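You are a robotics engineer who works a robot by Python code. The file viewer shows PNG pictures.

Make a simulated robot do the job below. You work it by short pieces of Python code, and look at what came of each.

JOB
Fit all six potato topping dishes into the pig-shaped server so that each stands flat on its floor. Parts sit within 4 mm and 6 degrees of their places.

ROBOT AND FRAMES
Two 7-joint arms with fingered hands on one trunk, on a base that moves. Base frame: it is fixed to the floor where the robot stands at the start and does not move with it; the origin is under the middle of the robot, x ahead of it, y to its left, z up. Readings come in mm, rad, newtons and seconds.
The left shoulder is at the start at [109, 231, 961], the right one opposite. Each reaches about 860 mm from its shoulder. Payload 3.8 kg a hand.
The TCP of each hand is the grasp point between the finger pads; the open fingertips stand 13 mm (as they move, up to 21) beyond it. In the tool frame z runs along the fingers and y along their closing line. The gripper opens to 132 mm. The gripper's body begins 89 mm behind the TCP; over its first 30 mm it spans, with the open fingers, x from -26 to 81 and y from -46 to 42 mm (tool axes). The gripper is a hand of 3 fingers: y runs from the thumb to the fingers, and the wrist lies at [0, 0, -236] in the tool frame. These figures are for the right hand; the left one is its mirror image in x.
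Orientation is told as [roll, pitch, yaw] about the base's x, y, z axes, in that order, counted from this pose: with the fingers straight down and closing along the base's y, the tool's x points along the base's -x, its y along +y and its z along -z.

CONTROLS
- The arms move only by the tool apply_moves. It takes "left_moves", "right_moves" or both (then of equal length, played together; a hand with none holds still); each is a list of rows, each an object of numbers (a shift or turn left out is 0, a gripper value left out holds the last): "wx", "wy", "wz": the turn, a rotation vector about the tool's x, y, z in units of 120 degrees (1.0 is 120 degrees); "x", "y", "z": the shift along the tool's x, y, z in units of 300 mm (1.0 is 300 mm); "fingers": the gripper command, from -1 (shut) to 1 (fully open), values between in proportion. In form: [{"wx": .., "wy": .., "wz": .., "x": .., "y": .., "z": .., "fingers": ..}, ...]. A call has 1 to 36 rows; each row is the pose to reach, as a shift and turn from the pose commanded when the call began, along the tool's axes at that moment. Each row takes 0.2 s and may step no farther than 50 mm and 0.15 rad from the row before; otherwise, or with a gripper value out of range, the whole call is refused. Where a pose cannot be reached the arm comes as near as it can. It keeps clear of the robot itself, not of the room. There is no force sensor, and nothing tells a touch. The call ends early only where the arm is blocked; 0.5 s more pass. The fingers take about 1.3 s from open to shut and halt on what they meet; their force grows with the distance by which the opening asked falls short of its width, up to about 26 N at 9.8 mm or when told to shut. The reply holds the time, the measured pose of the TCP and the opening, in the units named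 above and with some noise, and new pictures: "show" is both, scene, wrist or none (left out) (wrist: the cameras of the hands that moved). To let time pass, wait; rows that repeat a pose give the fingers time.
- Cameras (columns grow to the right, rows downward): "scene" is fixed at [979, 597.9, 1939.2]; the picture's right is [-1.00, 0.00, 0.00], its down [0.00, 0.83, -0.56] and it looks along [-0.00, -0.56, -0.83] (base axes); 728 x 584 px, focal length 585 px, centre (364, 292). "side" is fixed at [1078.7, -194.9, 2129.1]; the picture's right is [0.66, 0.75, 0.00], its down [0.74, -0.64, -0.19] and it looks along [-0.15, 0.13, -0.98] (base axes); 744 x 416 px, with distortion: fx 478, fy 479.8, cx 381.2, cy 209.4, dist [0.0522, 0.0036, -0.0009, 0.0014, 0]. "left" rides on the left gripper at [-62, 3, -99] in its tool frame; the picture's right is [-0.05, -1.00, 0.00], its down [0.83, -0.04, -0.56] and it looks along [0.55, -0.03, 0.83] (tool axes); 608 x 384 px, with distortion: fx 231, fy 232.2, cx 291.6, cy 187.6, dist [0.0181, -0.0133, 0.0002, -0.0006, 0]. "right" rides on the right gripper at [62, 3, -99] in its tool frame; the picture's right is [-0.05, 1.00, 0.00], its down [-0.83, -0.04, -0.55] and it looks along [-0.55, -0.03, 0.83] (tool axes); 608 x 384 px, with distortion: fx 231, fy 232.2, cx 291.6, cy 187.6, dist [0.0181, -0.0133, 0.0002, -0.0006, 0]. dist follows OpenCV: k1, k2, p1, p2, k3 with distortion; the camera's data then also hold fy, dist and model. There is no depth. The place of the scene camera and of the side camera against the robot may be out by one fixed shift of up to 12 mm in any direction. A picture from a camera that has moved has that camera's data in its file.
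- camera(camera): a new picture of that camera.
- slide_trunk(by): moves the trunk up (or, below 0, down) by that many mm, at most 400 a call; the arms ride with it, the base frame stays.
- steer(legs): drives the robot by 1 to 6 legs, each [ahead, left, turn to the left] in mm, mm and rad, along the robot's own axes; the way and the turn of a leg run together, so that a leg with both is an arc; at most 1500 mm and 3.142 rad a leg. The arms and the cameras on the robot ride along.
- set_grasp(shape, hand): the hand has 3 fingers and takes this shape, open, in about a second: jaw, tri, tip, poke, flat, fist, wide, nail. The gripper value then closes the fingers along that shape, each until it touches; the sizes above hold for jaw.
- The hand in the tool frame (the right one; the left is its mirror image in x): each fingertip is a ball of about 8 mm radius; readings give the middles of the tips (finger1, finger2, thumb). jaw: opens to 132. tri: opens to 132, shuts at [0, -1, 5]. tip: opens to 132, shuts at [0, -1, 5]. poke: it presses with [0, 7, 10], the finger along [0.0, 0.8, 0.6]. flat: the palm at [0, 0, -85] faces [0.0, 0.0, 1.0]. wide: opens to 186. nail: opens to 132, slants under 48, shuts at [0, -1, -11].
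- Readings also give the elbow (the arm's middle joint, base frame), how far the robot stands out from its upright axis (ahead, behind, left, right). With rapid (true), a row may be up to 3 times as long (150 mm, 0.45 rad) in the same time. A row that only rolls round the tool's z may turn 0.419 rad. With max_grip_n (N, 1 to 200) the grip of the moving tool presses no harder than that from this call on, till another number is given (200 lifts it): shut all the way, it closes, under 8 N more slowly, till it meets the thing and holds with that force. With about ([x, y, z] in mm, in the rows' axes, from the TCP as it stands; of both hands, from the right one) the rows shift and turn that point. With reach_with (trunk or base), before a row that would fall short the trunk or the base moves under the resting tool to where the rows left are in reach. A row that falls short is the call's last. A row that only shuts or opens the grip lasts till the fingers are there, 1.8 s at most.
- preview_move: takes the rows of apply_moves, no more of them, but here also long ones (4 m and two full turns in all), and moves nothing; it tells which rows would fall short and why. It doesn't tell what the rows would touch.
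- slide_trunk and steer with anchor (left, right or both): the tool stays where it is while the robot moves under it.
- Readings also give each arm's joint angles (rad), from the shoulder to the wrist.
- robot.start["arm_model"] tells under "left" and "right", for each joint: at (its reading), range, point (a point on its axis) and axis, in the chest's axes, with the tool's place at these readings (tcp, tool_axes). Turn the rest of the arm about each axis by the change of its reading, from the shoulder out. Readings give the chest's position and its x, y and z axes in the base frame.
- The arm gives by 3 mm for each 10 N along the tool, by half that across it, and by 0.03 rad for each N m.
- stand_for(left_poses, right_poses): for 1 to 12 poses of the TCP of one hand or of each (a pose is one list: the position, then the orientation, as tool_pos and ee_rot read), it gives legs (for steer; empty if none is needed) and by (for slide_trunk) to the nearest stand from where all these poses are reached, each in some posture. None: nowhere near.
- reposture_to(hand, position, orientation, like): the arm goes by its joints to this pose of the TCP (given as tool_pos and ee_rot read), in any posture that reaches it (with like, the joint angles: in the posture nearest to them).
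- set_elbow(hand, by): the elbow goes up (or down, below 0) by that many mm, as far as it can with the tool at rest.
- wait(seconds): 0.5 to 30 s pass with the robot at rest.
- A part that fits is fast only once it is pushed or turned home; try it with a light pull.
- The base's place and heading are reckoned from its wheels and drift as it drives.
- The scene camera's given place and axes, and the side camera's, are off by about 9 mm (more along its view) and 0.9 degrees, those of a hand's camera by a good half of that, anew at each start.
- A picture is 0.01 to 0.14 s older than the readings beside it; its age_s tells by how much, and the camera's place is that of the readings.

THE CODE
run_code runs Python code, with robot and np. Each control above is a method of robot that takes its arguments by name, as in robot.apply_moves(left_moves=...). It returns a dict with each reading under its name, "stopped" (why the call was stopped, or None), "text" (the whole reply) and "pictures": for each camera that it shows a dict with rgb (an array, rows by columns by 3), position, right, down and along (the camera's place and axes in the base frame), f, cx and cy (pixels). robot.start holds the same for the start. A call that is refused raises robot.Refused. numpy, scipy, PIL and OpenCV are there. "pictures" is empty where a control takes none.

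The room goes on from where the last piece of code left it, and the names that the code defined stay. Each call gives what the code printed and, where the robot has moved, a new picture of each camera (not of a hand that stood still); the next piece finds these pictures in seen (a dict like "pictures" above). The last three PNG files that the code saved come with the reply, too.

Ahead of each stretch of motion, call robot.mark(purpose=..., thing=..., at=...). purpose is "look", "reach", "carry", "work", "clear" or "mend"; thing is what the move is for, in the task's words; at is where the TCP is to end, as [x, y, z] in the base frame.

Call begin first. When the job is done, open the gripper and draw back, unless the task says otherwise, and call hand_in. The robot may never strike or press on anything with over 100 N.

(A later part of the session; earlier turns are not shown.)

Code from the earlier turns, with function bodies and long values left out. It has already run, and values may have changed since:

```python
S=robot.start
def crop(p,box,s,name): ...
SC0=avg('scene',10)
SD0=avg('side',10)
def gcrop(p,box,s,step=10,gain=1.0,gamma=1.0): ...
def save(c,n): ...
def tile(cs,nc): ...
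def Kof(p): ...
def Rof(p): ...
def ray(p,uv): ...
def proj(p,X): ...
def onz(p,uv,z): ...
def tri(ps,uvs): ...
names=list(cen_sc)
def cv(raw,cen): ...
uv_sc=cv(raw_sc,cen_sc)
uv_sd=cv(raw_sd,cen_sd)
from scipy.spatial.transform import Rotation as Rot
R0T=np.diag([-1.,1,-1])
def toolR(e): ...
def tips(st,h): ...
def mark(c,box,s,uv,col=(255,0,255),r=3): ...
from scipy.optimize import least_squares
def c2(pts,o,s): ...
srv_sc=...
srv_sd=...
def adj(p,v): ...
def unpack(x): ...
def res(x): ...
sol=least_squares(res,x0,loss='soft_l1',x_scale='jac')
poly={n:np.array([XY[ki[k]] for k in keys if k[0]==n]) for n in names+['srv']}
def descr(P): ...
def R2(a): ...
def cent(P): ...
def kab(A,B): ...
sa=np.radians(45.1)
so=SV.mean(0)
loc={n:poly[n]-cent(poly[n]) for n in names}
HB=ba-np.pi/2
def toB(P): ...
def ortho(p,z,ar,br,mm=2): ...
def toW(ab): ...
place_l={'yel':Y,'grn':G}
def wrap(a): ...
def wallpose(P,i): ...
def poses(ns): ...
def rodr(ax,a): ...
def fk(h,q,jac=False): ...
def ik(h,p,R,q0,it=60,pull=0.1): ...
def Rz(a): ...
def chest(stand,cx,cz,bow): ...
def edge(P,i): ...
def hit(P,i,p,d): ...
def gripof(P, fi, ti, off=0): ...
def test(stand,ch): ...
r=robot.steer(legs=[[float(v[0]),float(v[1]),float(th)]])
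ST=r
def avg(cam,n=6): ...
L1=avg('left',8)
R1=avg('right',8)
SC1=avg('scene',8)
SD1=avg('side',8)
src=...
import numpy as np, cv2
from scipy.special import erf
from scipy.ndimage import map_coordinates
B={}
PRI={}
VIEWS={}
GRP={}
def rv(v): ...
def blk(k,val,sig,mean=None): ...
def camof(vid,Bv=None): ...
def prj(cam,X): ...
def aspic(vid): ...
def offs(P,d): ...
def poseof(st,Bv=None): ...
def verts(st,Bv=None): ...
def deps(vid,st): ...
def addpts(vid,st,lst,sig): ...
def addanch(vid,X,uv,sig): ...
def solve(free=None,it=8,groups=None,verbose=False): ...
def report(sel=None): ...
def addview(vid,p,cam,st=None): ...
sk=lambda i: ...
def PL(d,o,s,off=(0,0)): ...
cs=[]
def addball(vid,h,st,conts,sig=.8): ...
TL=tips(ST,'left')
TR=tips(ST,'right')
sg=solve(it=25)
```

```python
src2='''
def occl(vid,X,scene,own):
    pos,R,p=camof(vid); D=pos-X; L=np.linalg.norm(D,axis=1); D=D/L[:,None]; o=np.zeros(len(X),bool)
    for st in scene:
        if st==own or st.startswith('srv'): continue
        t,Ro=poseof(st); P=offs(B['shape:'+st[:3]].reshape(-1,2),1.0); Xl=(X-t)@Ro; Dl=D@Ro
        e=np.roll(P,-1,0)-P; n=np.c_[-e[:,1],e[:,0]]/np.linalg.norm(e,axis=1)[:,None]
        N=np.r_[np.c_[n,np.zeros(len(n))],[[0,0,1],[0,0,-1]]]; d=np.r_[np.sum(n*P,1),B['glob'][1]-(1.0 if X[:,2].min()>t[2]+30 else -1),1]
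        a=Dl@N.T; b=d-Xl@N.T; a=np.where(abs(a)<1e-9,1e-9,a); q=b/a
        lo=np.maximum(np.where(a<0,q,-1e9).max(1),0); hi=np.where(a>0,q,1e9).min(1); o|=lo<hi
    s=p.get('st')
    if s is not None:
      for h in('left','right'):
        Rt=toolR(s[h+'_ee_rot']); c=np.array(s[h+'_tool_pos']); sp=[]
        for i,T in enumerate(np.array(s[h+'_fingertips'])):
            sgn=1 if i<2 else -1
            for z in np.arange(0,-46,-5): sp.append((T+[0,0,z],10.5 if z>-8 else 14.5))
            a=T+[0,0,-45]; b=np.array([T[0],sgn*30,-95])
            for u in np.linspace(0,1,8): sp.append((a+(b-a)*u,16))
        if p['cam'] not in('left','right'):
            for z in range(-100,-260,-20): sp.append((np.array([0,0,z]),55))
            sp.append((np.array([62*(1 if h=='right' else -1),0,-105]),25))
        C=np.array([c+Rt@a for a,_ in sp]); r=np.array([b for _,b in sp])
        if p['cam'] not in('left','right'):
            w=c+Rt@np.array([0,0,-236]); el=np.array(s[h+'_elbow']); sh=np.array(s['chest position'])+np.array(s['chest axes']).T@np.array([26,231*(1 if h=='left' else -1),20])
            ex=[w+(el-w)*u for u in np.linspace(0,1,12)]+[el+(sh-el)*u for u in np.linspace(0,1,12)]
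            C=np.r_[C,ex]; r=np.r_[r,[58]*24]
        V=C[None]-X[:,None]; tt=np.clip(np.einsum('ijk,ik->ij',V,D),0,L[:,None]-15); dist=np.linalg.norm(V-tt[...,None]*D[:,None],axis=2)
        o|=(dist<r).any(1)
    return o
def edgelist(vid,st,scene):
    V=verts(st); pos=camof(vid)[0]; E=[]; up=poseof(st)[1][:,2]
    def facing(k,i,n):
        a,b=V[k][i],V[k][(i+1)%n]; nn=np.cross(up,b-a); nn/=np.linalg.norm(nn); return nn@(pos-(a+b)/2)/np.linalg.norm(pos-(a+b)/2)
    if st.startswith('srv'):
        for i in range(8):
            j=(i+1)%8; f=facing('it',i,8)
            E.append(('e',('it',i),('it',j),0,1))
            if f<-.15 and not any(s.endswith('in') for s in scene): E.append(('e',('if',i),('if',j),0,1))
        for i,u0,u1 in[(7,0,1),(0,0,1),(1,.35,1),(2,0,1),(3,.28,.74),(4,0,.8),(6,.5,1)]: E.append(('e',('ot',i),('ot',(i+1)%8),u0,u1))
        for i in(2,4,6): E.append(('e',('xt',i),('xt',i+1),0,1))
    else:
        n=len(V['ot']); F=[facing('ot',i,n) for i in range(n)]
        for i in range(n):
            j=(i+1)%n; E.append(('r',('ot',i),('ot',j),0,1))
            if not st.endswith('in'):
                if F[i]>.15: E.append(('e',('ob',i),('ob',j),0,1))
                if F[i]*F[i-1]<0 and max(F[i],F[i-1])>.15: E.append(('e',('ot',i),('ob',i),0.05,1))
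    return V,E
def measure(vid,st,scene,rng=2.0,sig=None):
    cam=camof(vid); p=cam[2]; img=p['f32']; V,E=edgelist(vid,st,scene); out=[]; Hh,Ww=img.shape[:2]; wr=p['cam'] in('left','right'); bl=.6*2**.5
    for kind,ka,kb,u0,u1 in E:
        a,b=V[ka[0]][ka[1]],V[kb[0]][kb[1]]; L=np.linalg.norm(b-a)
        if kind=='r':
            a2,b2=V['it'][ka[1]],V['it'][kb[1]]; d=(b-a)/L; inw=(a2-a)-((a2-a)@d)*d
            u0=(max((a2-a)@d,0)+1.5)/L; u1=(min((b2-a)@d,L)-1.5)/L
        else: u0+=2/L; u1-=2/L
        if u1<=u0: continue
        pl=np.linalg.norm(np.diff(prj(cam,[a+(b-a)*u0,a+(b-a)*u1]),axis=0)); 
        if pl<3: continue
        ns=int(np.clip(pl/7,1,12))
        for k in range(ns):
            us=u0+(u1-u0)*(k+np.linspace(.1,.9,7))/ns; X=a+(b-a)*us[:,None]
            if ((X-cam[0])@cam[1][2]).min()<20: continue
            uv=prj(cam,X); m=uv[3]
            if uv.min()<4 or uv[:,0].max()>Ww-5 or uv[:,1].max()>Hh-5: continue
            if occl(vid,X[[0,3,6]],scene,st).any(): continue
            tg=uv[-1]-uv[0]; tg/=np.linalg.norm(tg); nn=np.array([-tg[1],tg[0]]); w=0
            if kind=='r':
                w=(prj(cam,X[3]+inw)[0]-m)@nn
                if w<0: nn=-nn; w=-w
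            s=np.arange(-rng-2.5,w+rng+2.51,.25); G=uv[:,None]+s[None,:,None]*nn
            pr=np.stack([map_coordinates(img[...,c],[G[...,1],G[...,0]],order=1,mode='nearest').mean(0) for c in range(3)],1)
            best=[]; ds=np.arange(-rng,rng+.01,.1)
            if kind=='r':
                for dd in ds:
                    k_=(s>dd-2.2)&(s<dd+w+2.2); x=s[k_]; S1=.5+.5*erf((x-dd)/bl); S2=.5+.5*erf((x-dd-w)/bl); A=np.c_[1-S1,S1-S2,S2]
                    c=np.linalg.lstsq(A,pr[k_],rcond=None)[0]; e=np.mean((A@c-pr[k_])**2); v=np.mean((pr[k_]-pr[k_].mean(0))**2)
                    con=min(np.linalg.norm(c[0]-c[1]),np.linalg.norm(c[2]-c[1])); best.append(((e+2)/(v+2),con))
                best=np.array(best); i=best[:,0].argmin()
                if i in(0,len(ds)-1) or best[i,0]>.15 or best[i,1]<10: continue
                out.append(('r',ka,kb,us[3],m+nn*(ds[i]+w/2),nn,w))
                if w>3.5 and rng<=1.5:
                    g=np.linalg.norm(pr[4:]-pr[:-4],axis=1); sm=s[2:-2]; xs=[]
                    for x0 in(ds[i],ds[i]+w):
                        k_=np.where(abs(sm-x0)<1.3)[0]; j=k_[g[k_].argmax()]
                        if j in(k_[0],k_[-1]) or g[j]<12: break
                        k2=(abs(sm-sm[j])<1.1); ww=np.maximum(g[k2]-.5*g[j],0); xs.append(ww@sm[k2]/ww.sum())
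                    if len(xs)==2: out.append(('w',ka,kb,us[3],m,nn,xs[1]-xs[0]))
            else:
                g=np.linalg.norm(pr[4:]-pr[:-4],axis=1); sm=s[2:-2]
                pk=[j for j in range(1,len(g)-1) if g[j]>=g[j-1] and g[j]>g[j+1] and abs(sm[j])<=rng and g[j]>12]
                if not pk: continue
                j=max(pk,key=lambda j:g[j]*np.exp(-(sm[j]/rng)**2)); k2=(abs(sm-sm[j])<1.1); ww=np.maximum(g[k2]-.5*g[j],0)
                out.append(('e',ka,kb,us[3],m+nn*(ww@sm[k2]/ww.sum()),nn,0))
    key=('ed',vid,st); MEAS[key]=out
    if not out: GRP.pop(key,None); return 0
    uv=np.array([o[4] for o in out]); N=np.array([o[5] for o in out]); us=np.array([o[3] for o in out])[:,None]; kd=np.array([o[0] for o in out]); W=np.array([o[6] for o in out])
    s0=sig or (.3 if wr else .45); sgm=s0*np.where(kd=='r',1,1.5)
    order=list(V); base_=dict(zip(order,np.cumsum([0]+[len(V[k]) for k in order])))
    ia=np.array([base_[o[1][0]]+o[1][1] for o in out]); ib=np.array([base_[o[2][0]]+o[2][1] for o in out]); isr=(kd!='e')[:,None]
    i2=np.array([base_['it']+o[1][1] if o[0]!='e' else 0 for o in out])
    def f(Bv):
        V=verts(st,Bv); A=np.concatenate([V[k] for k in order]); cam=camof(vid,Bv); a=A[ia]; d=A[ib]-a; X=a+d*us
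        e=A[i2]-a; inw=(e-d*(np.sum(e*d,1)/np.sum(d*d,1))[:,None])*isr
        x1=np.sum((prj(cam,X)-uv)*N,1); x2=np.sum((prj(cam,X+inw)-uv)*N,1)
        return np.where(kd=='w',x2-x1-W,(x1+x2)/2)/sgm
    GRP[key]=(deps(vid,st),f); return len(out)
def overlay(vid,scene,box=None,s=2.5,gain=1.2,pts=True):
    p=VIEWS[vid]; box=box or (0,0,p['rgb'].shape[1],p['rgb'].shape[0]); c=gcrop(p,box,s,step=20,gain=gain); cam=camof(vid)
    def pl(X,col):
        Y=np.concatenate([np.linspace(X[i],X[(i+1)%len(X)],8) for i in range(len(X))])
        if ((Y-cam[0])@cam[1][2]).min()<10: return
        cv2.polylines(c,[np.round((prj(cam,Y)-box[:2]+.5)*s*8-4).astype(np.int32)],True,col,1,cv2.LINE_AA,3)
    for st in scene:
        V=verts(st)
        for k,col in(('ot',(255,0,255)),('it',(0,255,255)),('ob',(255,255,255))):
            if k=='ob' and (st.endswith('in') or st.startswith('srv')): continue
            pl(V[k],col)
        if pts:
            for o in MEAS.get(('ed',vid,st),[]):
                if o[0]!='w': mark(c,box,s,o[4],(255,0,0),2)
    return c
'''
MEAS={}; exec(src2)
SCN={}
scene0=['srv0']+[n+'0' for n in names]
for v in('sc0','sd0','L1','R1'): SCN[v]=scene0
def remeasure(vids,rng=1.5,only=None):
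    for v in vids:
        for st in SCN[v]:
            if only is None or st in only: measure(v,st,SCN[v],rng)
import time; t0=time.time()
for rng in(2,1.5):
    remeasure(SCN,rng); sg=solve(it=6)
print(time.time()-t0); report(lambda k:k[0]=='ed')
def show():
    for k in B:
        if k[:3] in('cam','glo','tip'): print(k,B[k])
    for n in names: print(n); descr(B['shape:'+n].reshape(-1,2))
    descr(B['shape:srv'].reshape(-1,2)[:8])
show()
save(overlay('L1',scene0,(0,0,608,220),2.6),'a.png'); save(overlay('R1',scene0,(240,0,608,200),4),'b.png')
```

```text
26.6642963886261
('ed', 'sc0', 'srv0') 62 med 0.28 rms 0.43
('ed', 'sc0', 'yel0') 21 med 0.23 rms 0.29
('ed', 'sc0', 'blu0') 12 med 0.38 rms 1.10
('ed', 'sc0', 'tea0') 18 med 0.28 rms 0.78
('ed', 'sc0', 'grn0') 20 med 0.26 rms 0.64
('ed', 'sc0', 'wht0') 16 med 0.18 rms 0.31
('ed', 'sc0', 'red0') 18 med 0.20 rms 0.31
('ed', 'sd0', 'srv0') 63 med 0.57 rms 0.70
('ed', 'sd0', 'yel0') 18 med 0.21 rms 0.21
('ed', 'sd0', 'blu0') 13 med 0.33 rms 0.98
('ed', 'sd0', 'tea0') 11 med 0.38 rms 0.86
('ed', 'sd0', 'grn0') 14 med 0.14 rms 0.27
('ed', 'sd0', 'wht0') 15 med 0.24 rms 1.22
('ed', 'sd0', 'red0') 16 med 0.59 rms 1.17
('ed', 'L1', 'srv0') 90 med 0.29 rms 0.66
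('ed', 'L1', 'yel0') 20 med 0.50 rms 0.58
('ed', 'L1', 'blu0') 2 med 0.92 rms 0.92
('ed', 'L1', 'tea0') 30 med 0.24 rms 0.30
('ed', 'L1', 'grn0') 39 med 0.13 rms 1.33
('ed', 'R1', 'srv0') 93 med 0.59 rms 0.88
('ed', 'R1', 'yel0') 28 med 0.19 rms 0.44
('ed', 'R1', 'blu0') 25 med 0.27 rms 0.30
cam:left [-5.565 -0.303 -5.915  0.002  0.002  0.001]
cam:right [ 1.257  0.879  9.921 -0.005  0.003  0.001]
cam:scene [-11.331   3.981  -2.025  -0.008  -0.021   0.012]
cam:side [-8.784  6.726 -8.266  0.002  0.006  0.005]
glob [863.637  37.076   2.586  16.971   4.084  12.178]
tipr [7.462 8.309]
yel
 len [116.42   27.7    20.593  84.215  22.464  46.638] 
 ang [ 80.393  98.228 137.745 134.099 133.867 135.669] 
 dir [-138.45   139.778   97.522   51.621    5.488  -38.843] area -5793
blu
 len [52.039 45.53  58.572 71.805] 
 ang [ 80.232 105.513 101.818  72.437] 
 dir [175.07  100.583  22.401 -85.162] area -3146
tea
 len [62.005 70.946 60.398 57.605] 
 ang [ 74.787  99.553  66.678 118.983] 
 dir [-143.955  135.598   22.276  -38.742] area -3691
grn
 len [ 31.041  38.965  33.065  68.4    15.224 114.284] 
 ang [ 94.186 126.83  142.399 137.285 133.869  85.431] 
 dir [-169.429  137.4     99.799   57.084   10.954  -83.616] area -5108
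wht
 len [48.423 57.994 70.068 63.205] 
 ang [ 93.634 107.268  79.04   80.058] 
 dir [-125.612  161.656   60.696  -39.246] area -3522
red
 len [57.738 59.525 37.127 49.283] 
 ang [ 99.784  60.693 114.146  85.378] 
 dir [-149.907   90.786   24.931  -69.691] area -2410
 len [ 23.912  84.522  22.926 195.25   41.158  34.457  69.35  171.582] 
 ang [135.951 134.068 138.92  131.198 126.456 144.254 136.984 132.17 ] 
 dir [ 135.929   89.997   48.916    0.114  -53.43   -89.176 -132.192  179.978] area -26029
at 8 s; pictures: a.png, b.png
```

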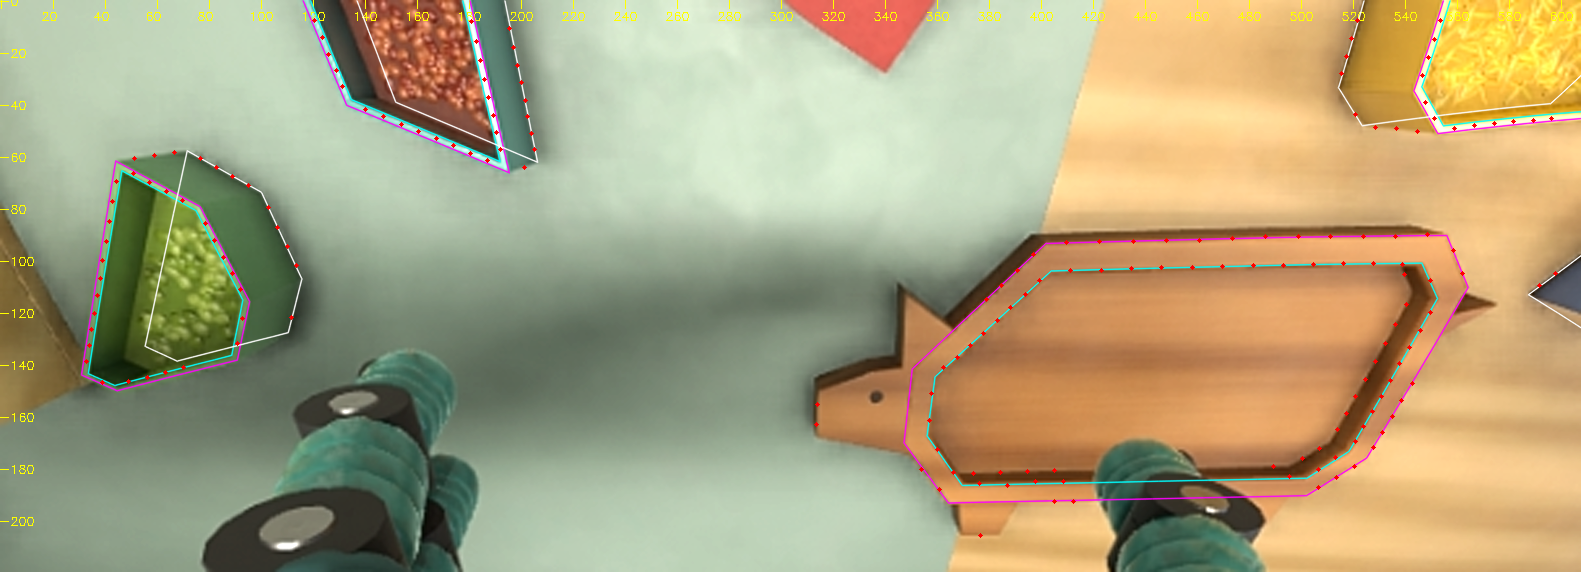

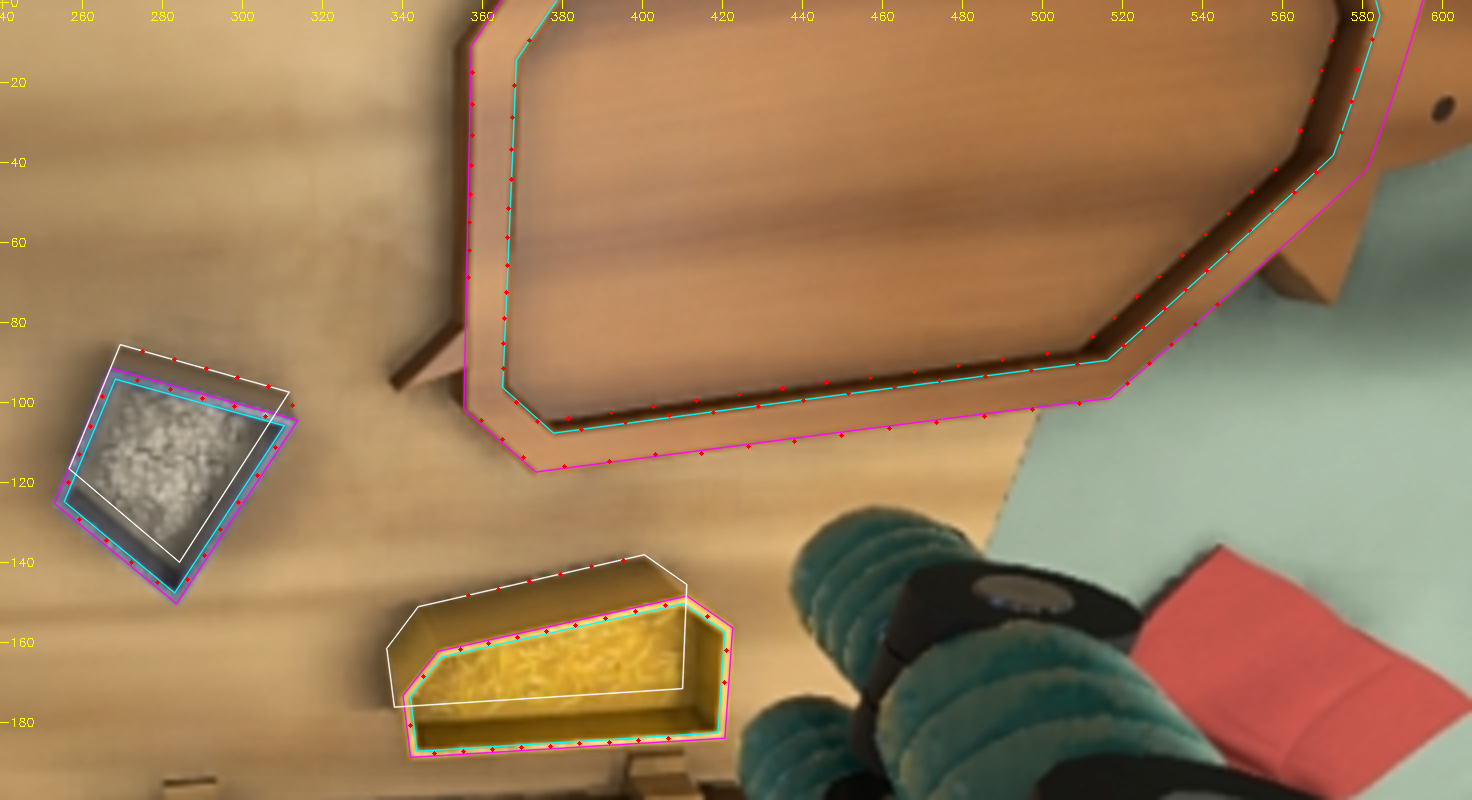

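```python
ADJW=[('yel',1,7),('yel',2,0),('yel',3,1),('yel',4,2),('yel',5,3),('grn',0,3),('grn',1,4),('grn',2,5),('grn',3,6),('grn',4,7),('blu',3,7),('tea',1,3),('red',2,3),('wht',0,7)]
ADJP=[('blu',0,'yel',0),('tea',0,'yel',0),('blu',1,'tea',3),('blu',2,'wht',1),('red',1,'tea',2),('red',0,'wht',2),('red',3,'grn',5),('wht',3,'grn',5)]
shp=lambda n:B['shape:'+n].reshape(-1,2)
def gaps(PP,Sv):
    gw=[];gp=[]
    for n,i,j in ADJW:
        a,b,d,nn=edge(Sv,j); p,q,*_=edge(PP[n],i); gw.append([(a-p)@nn,(a-q)@nn])
    for n,i,m,j in ADJP:
        a,b,d,nn=edge(PP[m],j); p,q,*_=edge(PP[n],i); gp.append([(p-a)@nn,(q-a)@nn])
    return np.array(gw),np.array(gp)
def layout():
    x0=[]
    for n in names: th,t,_=kab(loc[n],place_l[n]); x0+=[*t,th]
    def f(x):
        PP={n:shp(n)@R2(x[3*i+2]).T+x[3*i:3*i+2] for i,n in enumerate(names)}; gw,gp=gaps(PP,shp('srv')[:8]); return np.r_[gw.ravel()-x[18],gp.ravel()-x[19]]
    s=least_squares(f,x0+[1.5,3]); print('gaps',s.x[18:],'rms',np.sqrt(np.mean(s.fun**2)))
    return {n:s.x[3*i:3*i+3] for i,n in enumerate(names)}
LAY=layout(); print(LAY)
def wpoly(st): return verts(st)['ob'][:,:2]
def nominal(n,srv='srv0'):
    v=B['pose:'+srv]; l=LAY[n]; return np.r_[v[:2]+R2(v[5])@l[:2],v[5]+l[2]]
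def npoly(n,srv='srv0'): v=nominal(n,srv); return shp(n)@R2(v[2]).T+v[:2]
# ---- motion helpers
from scipy.interpolate import PchipInterpolator
CMD={h:(np.array(ST[h+'_tool_pos']),toolR(ST[h+'_ee_rot'])) for h in('left','right')}
GRIP={'left':1.,'right':1.}
def yawof(R): M=R@R0T; return np.arctan2(M[1,0],M[0,0])
def down(yaw): return Rz(yaw)@R0T
def fcmd(w): return float(np.clip(2*w/132-1,-1,1))
def rowsof(h,poses,fs):
    p0,R0=CMD[h]; o=[]
    for (p,R),f in zip(poses,fs):
        d=R0.T@(p-p0)/300; w=Rot.from_matrix(R0.T@R).as_rotvec()/np.radians(120)
        o.append(dict(x=float(d[0]),y=float(d[1]),z=float(d[2]),wx=float(w[0]),wy=float(w[1]),wz=float(w[2]),fingers=float(f)))
    return o
def path(h,wps,v=42,w=.135,f=None,n=None,ease=True):
    # wps: [x,y,z,turn about the vertical from now] or with a last item: full rotation at the end
    p0,R0=CMD[h]; W=np.array([[*p0,0.]]+[list(a[:4]) for a in wps],float)
    seg=np.maximum(np.linalg.norm(np.diff(W[:,:3],axis=0),axis=1)/v,abs(np.diff(W[:,3]))/w)+1e-6
    I=PchipInterpolator(np.r_[0,np.cumsum(seg)],W); u=np.linspace(0,seg.sum(),600); Q=I(u)
    c=np.r_[0,np.cumsum(np.maximum(np.linalg.norm(np.diff(Q[:,:3],axis=0),axis=1)/v,abs(np.diff(Q[:,3]))/w))]; T=c[-1]
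    N=n or max(1,int(np.ceil(T+(1.5 if ease else 0)))); vel=np.ones(N)
    if ease and N>=4: vel[0]=.55; vel[-2]=.7; vel[-1]=.3
    s=np.cumsum(vel)/vel.sum()*T; Q=I(np.interp(s,c,u))
    Rend=wps[-1][4] if len(wps[-1])>4 else None
    cor=np.zeros(3) if Rend is None else Rot.from_matrix(Rend@(Rz(W[-1,3])@R0).T).as_rotvec()
    poses=[(q[:3],rv(cor*si/max(T,1e-9))@Rz(q[3])@R0) for q,si in zip(Q,s)]
    f1=GRIP[h] if f is None else f
    return poses,list(GRIP[h]+(f1-GRIP[h])*np.minimum(1,np.arange(1,N+1)/max(1,N*.7)))
def brief(r,hs=('left','right')):
    print('t',r['time_s'],'stopped',r['stopped'],{k:r[k] for k in r if k not in S and k!='pictures'},'base',r['robot x, y, heading'],'chest',r['chest position'])
    for h in hs: print(h,r[h+'_tool_pos'],r[h+'_ee_rot'],'w',r[h+'_gripper_width'],'q',r[h+'_joint angles'],'err',np.round(np.array(r[h+'_tool_pos'])-CMD[h][0],1),r[h+'_fingertips'])
def go(preview=False,kw={},**hp):
    global ST
    N=max(len(v[0]) for v in hp.values()); a={}
    for h,(ps,fs) in hp.items():
        ps=ps+[ps[-1]]*(N-len(ps)); fs=list(fs)+[fs[-1]]*(N-len(fs)); a[h+'_moves']=rowsof(h,ps,fs)
    if preview: r=robot.preview_move(**a); print(N,r['text']); return r
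    r=robot.apply_moves(**a,**kw); ST=r
    for h,(ps,fs) in hp.items():
        CMD[h]=ps[-1]; GRIP[h]=fs[-1]
        if r['stopped'] or np.linalg.norm(np.array(r[h+'_tool_pos'])-ps[-1][0])>6: print('!!! OFF',r['text'])
    brief(r,list(hp)); return r
g,yg,w=gripof(wpoly('grn0'),2,5); print(g,toB(g),np.degrees(yg-HB),w)
turn=wrap(yg-yawof(CMD['left'][1])); print(turn)
pl=path('left',[[*g,975,turn,down(yg)]],f=fcmd(90)); go(True,left=pl)
```

```text
gaps [2.201 2.022] rms 0.3321314093881274
{'yel': array([-83.166,   1.604,   0.68 ]), 'blu': array([-31.175, -34.444,  -1.655]), 'tea': array([-19.52 ,  26.992,  -2.365]), 'grn': array([86.338,  1.451,  2.974]), 'wht': array([ 29.504, -27.656,  -0.946]), 'red': array([37.672, 27.191, -0.416])}
[1251.324  -66.612] [[881.756 890.367]] 148.39400367904776 57.616378014736945
2.598523407890152
21 every row is in reach
left fingertips at the last pose, as now bent (base frame): [[1175.0, -68.0, 969.0], [1180.0, -91.0, 969.0], [1324.0, -53.0, 970.0]]
at 8 s; pictures: scene, side
```

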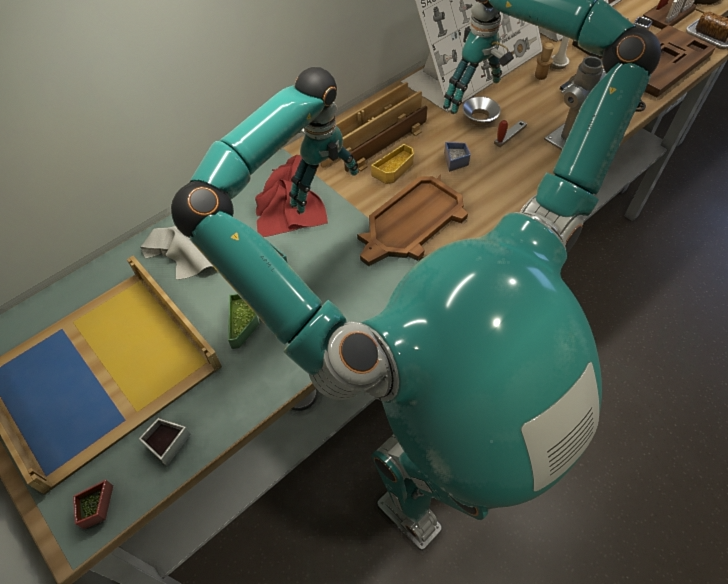

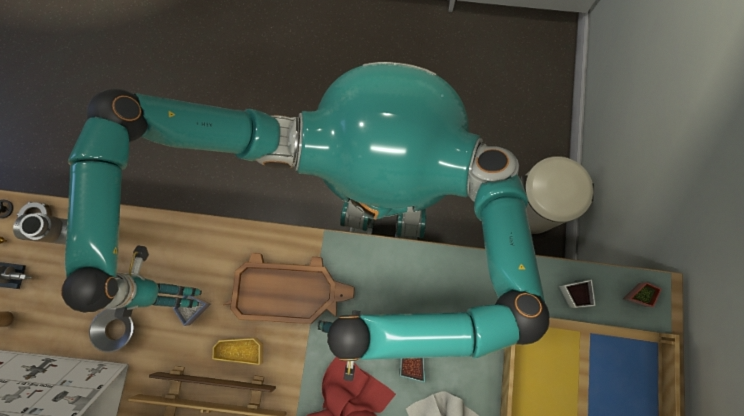

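```python
robot.mark(purpose="reach",thing="green topping dish",at=[float(g[0]),float(g[1]),888.])
p0=CMD['left'][0]; mid=p0[:2]*.3+g*.7
pl=path('left',[[*mid,1020,turn*.7],[*g,950,turn,down(yg)]],f=fcmd(90)); r=go(left=pl)
def snap(vid,cam,scene,n=5):
    addview(vid,avg(cam,n),cam,ST); SCN[vid]=list(scene)
snap('L2','left',scene0)
save(overlay('L2',scene0),'a.png')
```

```text
t 12.6 stopped None {"left joints allow a turn about the tool's z of": [5.061, -0.873]} base [787.9, 73.2, -0.849] chest [809.1, 50.7, 1101.0]
left [1249.5, -66.4, 949.3] [0.003, 0.001, 1.749] w 90.4 q [2.342, 1.557, -1.784, 2.175, -1.253, 1.384, 2.049] err [-1.8  0.2 -0.7] [[-11.8, 53.2, 5.4], [12.0, 52.8, 4.3], [0.6, -53.7, 4.6]]
at 13 s; pictures: scene, left, side, a.png
```

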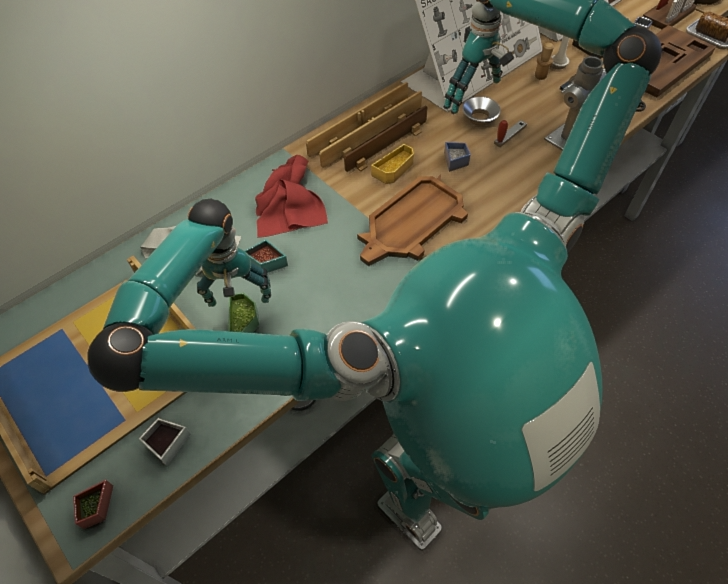

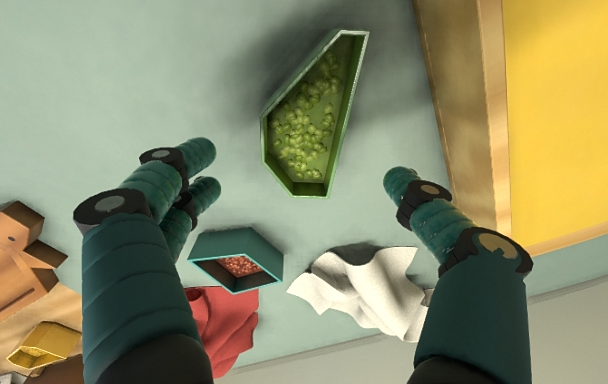

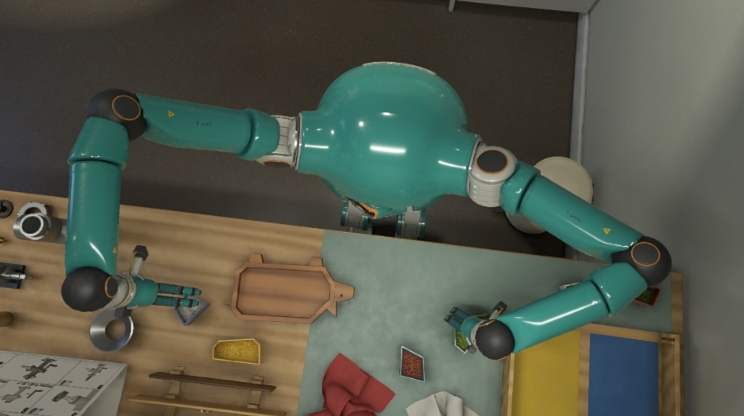

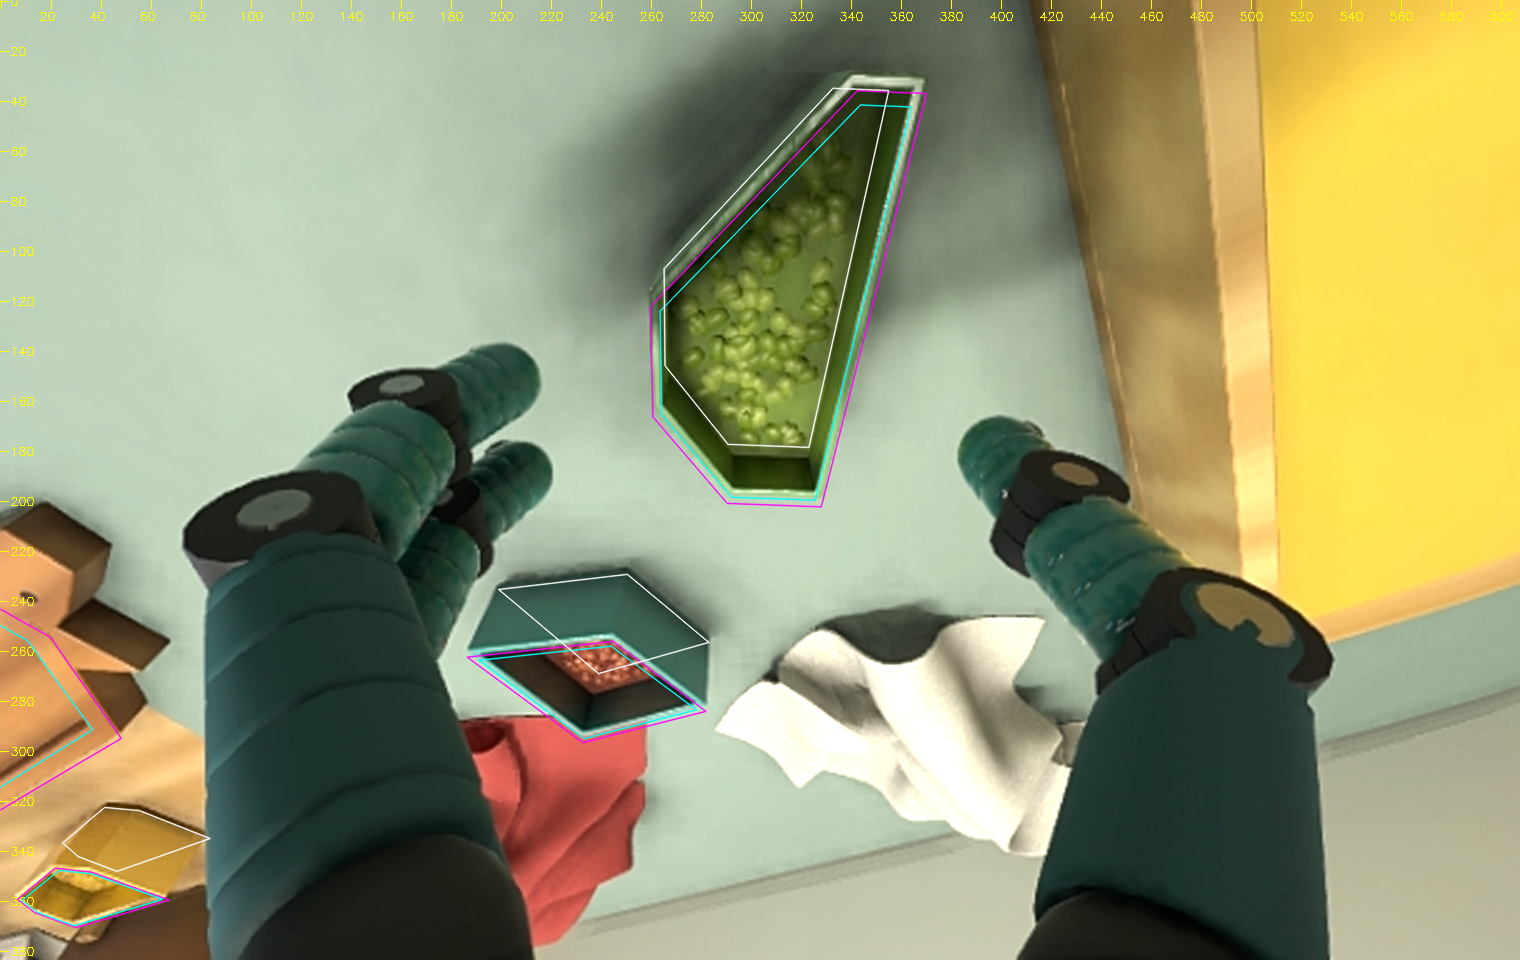

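```python
addpts('L2','grn0',PL({('ot',5):(925,78),('ot',4):(848,74),('ot',3):(650,290),('ot',2):(652,407),('ot',1):(727,493),('ot',0):(821,497)},(0,0),2.5),.7)
addpts('L2','tea0',PL({('ot',3):(710,707),('ot',2):(613,633),('ot',1):(468,652),('ot',0):(584,738)},(0,0),2.5),.7)
def autoball(vid,which=(0,1,2),span=70,sig=.8):
    p=VIEWS[vid]; h=p['cam']; st=p['st']; T=tips(st,h); Rt=toolR(st[h+'_ee_rot']); cam=camof(vid); conts=[]
    for i in which:
        c=T[i]-cam[0]; c/=np.linalg.norm(c); d=Rt@np.array([0,-.3 if i<2 else .3,1]); d-=(d@c)*c; d/=np.linalg.norm(d); e=np.cross(c,d); uv=[]
        for a in np.radians(np.linspace(-span,span,7)):
            rr=np.arange(5.5,10.5,.1); G=prj(cam,T[i]+rr[:,None]*(np.cos(a)*d+np.sin(a)*e))
            pr=np.stack([map_coordinates(p['f32'][...,k],[G[:,1],G[:,0]],order=1) for k in range(3)],1); g=np.linalg.norm(pr[4:]-pr[:-4],axis=1); j=g.argmax()
            if g[j]>20 and 0<j<len(g)-1: uv.append(G[j+2])
        if uv: conts.append((i,np.array(uv)))
    addball(vid,h,st,conts,sig); return conts
sg=solve(it=8)
for v in('L1','L2','R1'): cc=autoball(v)
for rng in(2,1.5): remeasure(['L2'],rng); sg=solve(it=5)
remeasure(['L1']); sg=solve(it=5)
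report(lambda k:k[1] in('L1','L2','R1') or k[0]=='an'); show(); print(B['vp:L1'],B['vp:L2'],B['vp:R1'])
for k in [('ball','L1',''),('ball','L2',''),('ball','R1','')]: print(GRP[k][1](B).round(1))
save(overlay('L2',scene0,(120,0,440,310),4),'a.png')
```

```text
('pt', 'L1', 'srv0') 46 med 0.61 rms 1.57
('pt', 'L1', 'grn0') 18 med 0.65 rms 1.05
('pt', 'L1', 'tea0') 6 med 0.69 rms 0.84
('pt', 'L1', 'yel0') 8 med 0.61 rms 1.17
('pt', 'L1', 'blu0') 2 med 0.57 rms 0.57
('pt', 'R1', 'blu0') 10 med 0.55 rms 0.81
('pt', 'R1', 'yel0') 14 med 0.31 rms 0.57
('pt', 'R1', 'srv0') 18 med 0.23 rms 0.89
('ball', 'L1', '') 18 med 0.55 rms 1.19
('ball', 'R1', '') 21 med 0.55 rms 0.87
('an', 'sc1', '') 12 med 0.54 rms 0.60
('an', 'sd1', '') 4 med 0.24 rms 0.48
('ed', 'L1', 'srv0') 91 med 0.30 rms 0.64
('ed', 'L1', 'yel0') 20 med 0.39 rms 0.54
('ed', 'L1', 'blu0') 2 med 0.65 rms 0.65
('ed', 'L1', 'tea0') 29 med 0.16 rms 0.23
('ed', 'L1', 'grn0') 38 med 0.40 rms 0.45
('ed', 'R1', 'srv0') 93 med 0.64 rms 0.89
('ed', 'R1', 'yel0') 28 med 0.20 rms 0.49
('ed', 'R1', 'blu0') 25 med 0.25 rms 0.29
('pt', 'L2', 'grn0') 12 med 0.18 rms 0.82
('pt', 'L2', 'tea0') 8 med 51.83 rms 54.40
('ball', 'L2', '') 21 med 0.43 rms 0.64
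('ed', 'L2', 'srv0') 18 med 0.53 rms 0.92
('ed', 'L2', 'yel0') 5 med 0.26 rms 0.32
('ed', 'L2', 'tea0') 27 med 0.36 rms 0.41
('ed', 'L2', 'grn0') 55 med 0.31 rms 0.64
cam:left [-6.067  0.997 -5.121  0.     0.     0.003]
cam:right [ 0.49   0.816  9.806 -0.005  0.003  0.003]
cam:scene [-13.651   5.517  -1.397  -0.008  -0.02    0.014]
cam:side [-9.571  8.702 -7.033  0.001  0.006  0.007]
glob [862.293  37.553   2.134  17.248   4.351  12.282]
tipr [7.798 8.209]
yel
 len [116.414  27.576  20.379  84.375  22.256  46.49 ] 
 ang [ 80.222  98.161 137.734 134.216 133.612 136.055] 
 dir [-138.458  139.703   97.437   51.653    5.265  -38.68 ] area -5760
blu
 len [51.819 45.396 58.366 71.627] 
 ang [ 80.254 105.497 101.889  72.36 ] 
 dir [175.067 100.565  22.453 -85.187] area -3125
tea
 len [61.899 70.618 60.046 57.408] 
 ang [ 74.209  99.809  66.37  119.612] 
 dir [-144.154  135.655   22.025  -38.363] area -3652
grn
 len [ 30.655  38.754  33.146  67.14   16.262 114.062] 
 ang [ 93.641 127.226 142.919 137.578 132.808  85.828] 
 dir [-170.205  137.021   99.94    57.518   10.326  -83.846] area -5084
wht
 len [48.159 57.771 69.816 62.886] 
 ang [ 93.594 107.421  78.862  80.123] 
 dir [-125.653  161.768   60.631  -39.246] area -3490
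red
 len [57.494 59.41  36.834 48.997] 
 ang [ 99.988  60.43  114.246  85.336] 
 dir [-149.743   90.687   24.933  -69.732] area -2385
 len [ 23.966  84.759  22.9   195.514  41.144  34.481  69.49  171.946] 
 ang [136.055 133.897 138.567 131.615 126.601 143.984 137.175 132.105] 
 dir [ 136.031   89.928   48.495    0.11   -53.289  -89.305 -132.13   179.976] area -26103
[ 0.186 -0.37  -0.3   -0.001 -0.001  0.   ] [-0.066 -0.41   0.327 -0.001 -0.    -0.   ] [ 0.023 -0.025 -0.043  0.     0.     0.   ]
[-2.7 -2.4 -2.3 -0.2 -0.7 -1.1 -0.7 -0.2 -0.2  0.2  0.9  1.7  0.2  0.3 -0.1 -0.2 -0.4 -0.8]
[-0.8 -0.4 -0.2  0.1  0.3  0.5  0.4  1.6  0.4  0.9  0.8  0.2 -0.1 -0.9 -0.5 -0.4 -0.2 -0.3  0.2  0.6  1. ]
[ 2.2  1.7  1.6  1.1  0.3 -0.4 -1.2 -0.6 -0.6 -0.9 -0.2  0.1  0.6  0.6  0.7  0.3 -0.1 -0.2 -0.1 -0.3  0.1]
at 13 s; pictures: a.png
```

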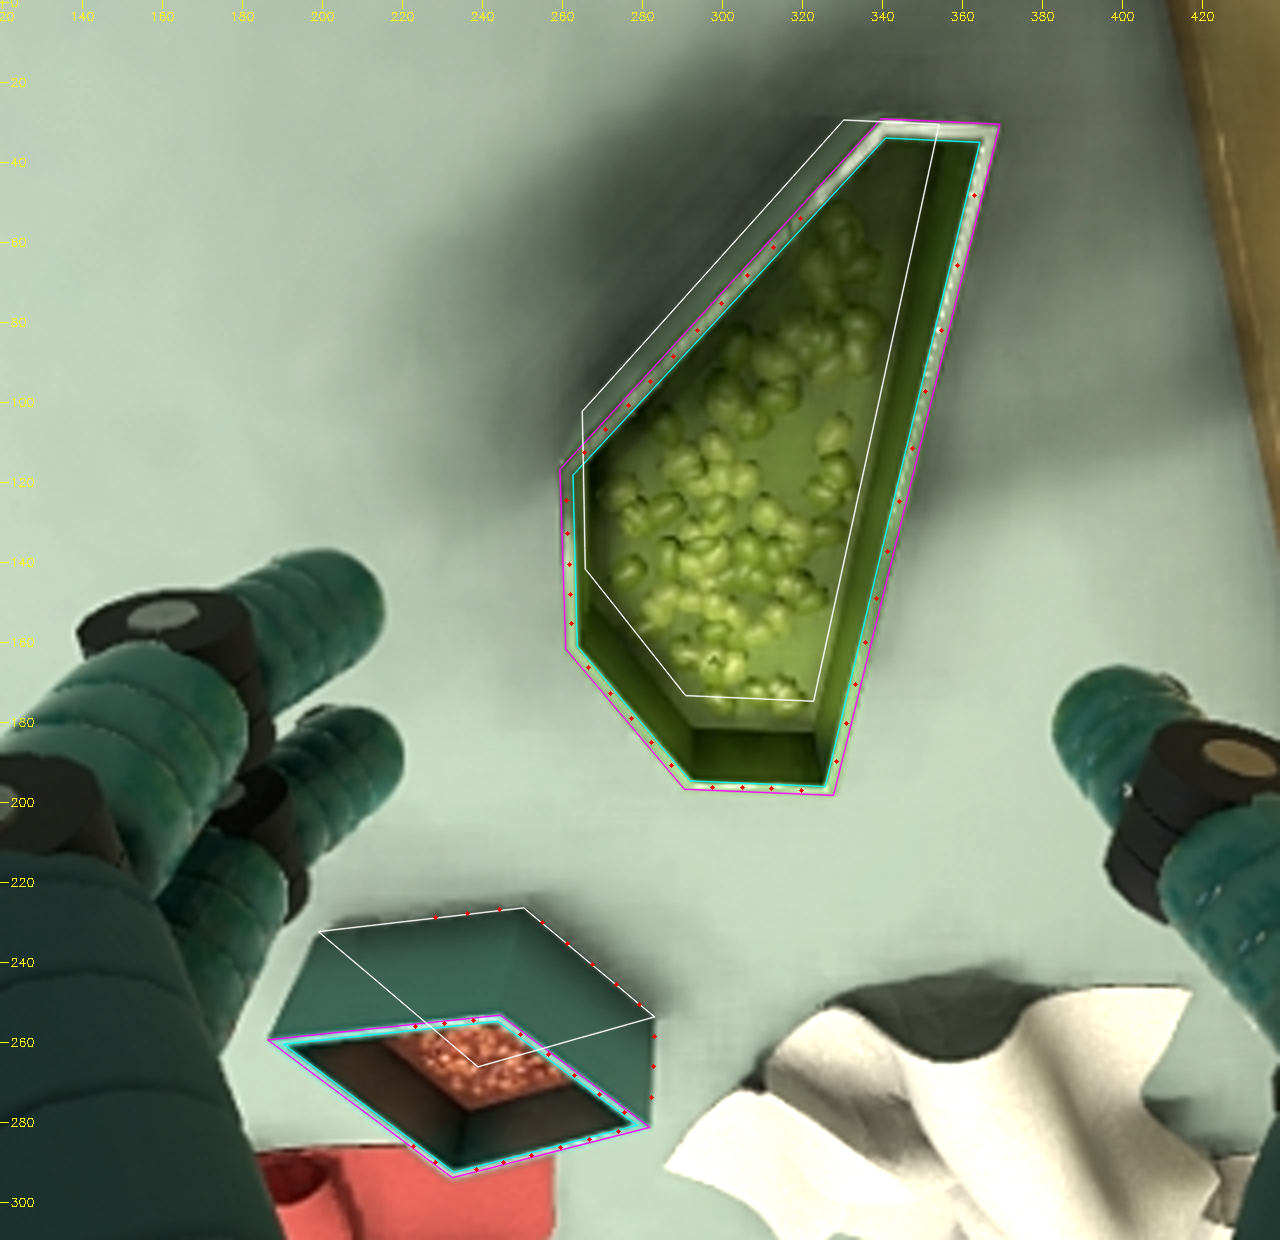

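```python
GRP.pop(('pt','L2','tea0')); sg=solve(it=4)
def cur(h,st=None): st=st or ST; return np.array(st[h+'_tool_pos']),toolR(st[h+'_ee_rot'])
def goal(h,p,R,comp=1.0):
    # aim that cancels the present standing error of the arm
    pm,Rm=cur(h); pc,Rc=CMD[h]; return np.array(p)+comp*(pc-pm),R
def wp(h,p,R): return [*p,wrap(yawof(R)-yawof(CMD[h][1])),R]
g,yg,w=gripof(wpoly('grn0'),2,5); print(g,yg,w)
p,R=goal('left',[*g,892.5],down(yg),.7)
ps,fs=path('left',[wp('left',p,R)],v=22,f=fcmd(76))
r=go(left=(ps,fs))
snap('L3','left',scene0,3)
save(overlay('L3',scene0,(120,0,480,310),3.5),'a.png')
```

```text
[1250.526  -65.223] 1.757697197723492 57.16951310256645
t 14.1 stopped None {"left joints allow a turn about the tool's z of": [5.061, -0.873]} base [787.9, 73.2, -0.849] chest [809.0, 50.8, 1101.5]
left [1251.0, -65.2, 892.9] [0.002, 0.001, 1.755] w 75.3 q [2.248, 1.527, -1.862, 2.204, -1.375, 1.25, 2.089] err [-0.8  0.2 -0.1] [[-12.0, 44.5, 5.2], [11.7, 44.4, 5.0], [0.1, -46.2, 4.3]]
at 14 s; pictures: scene, left, side, a.png
```

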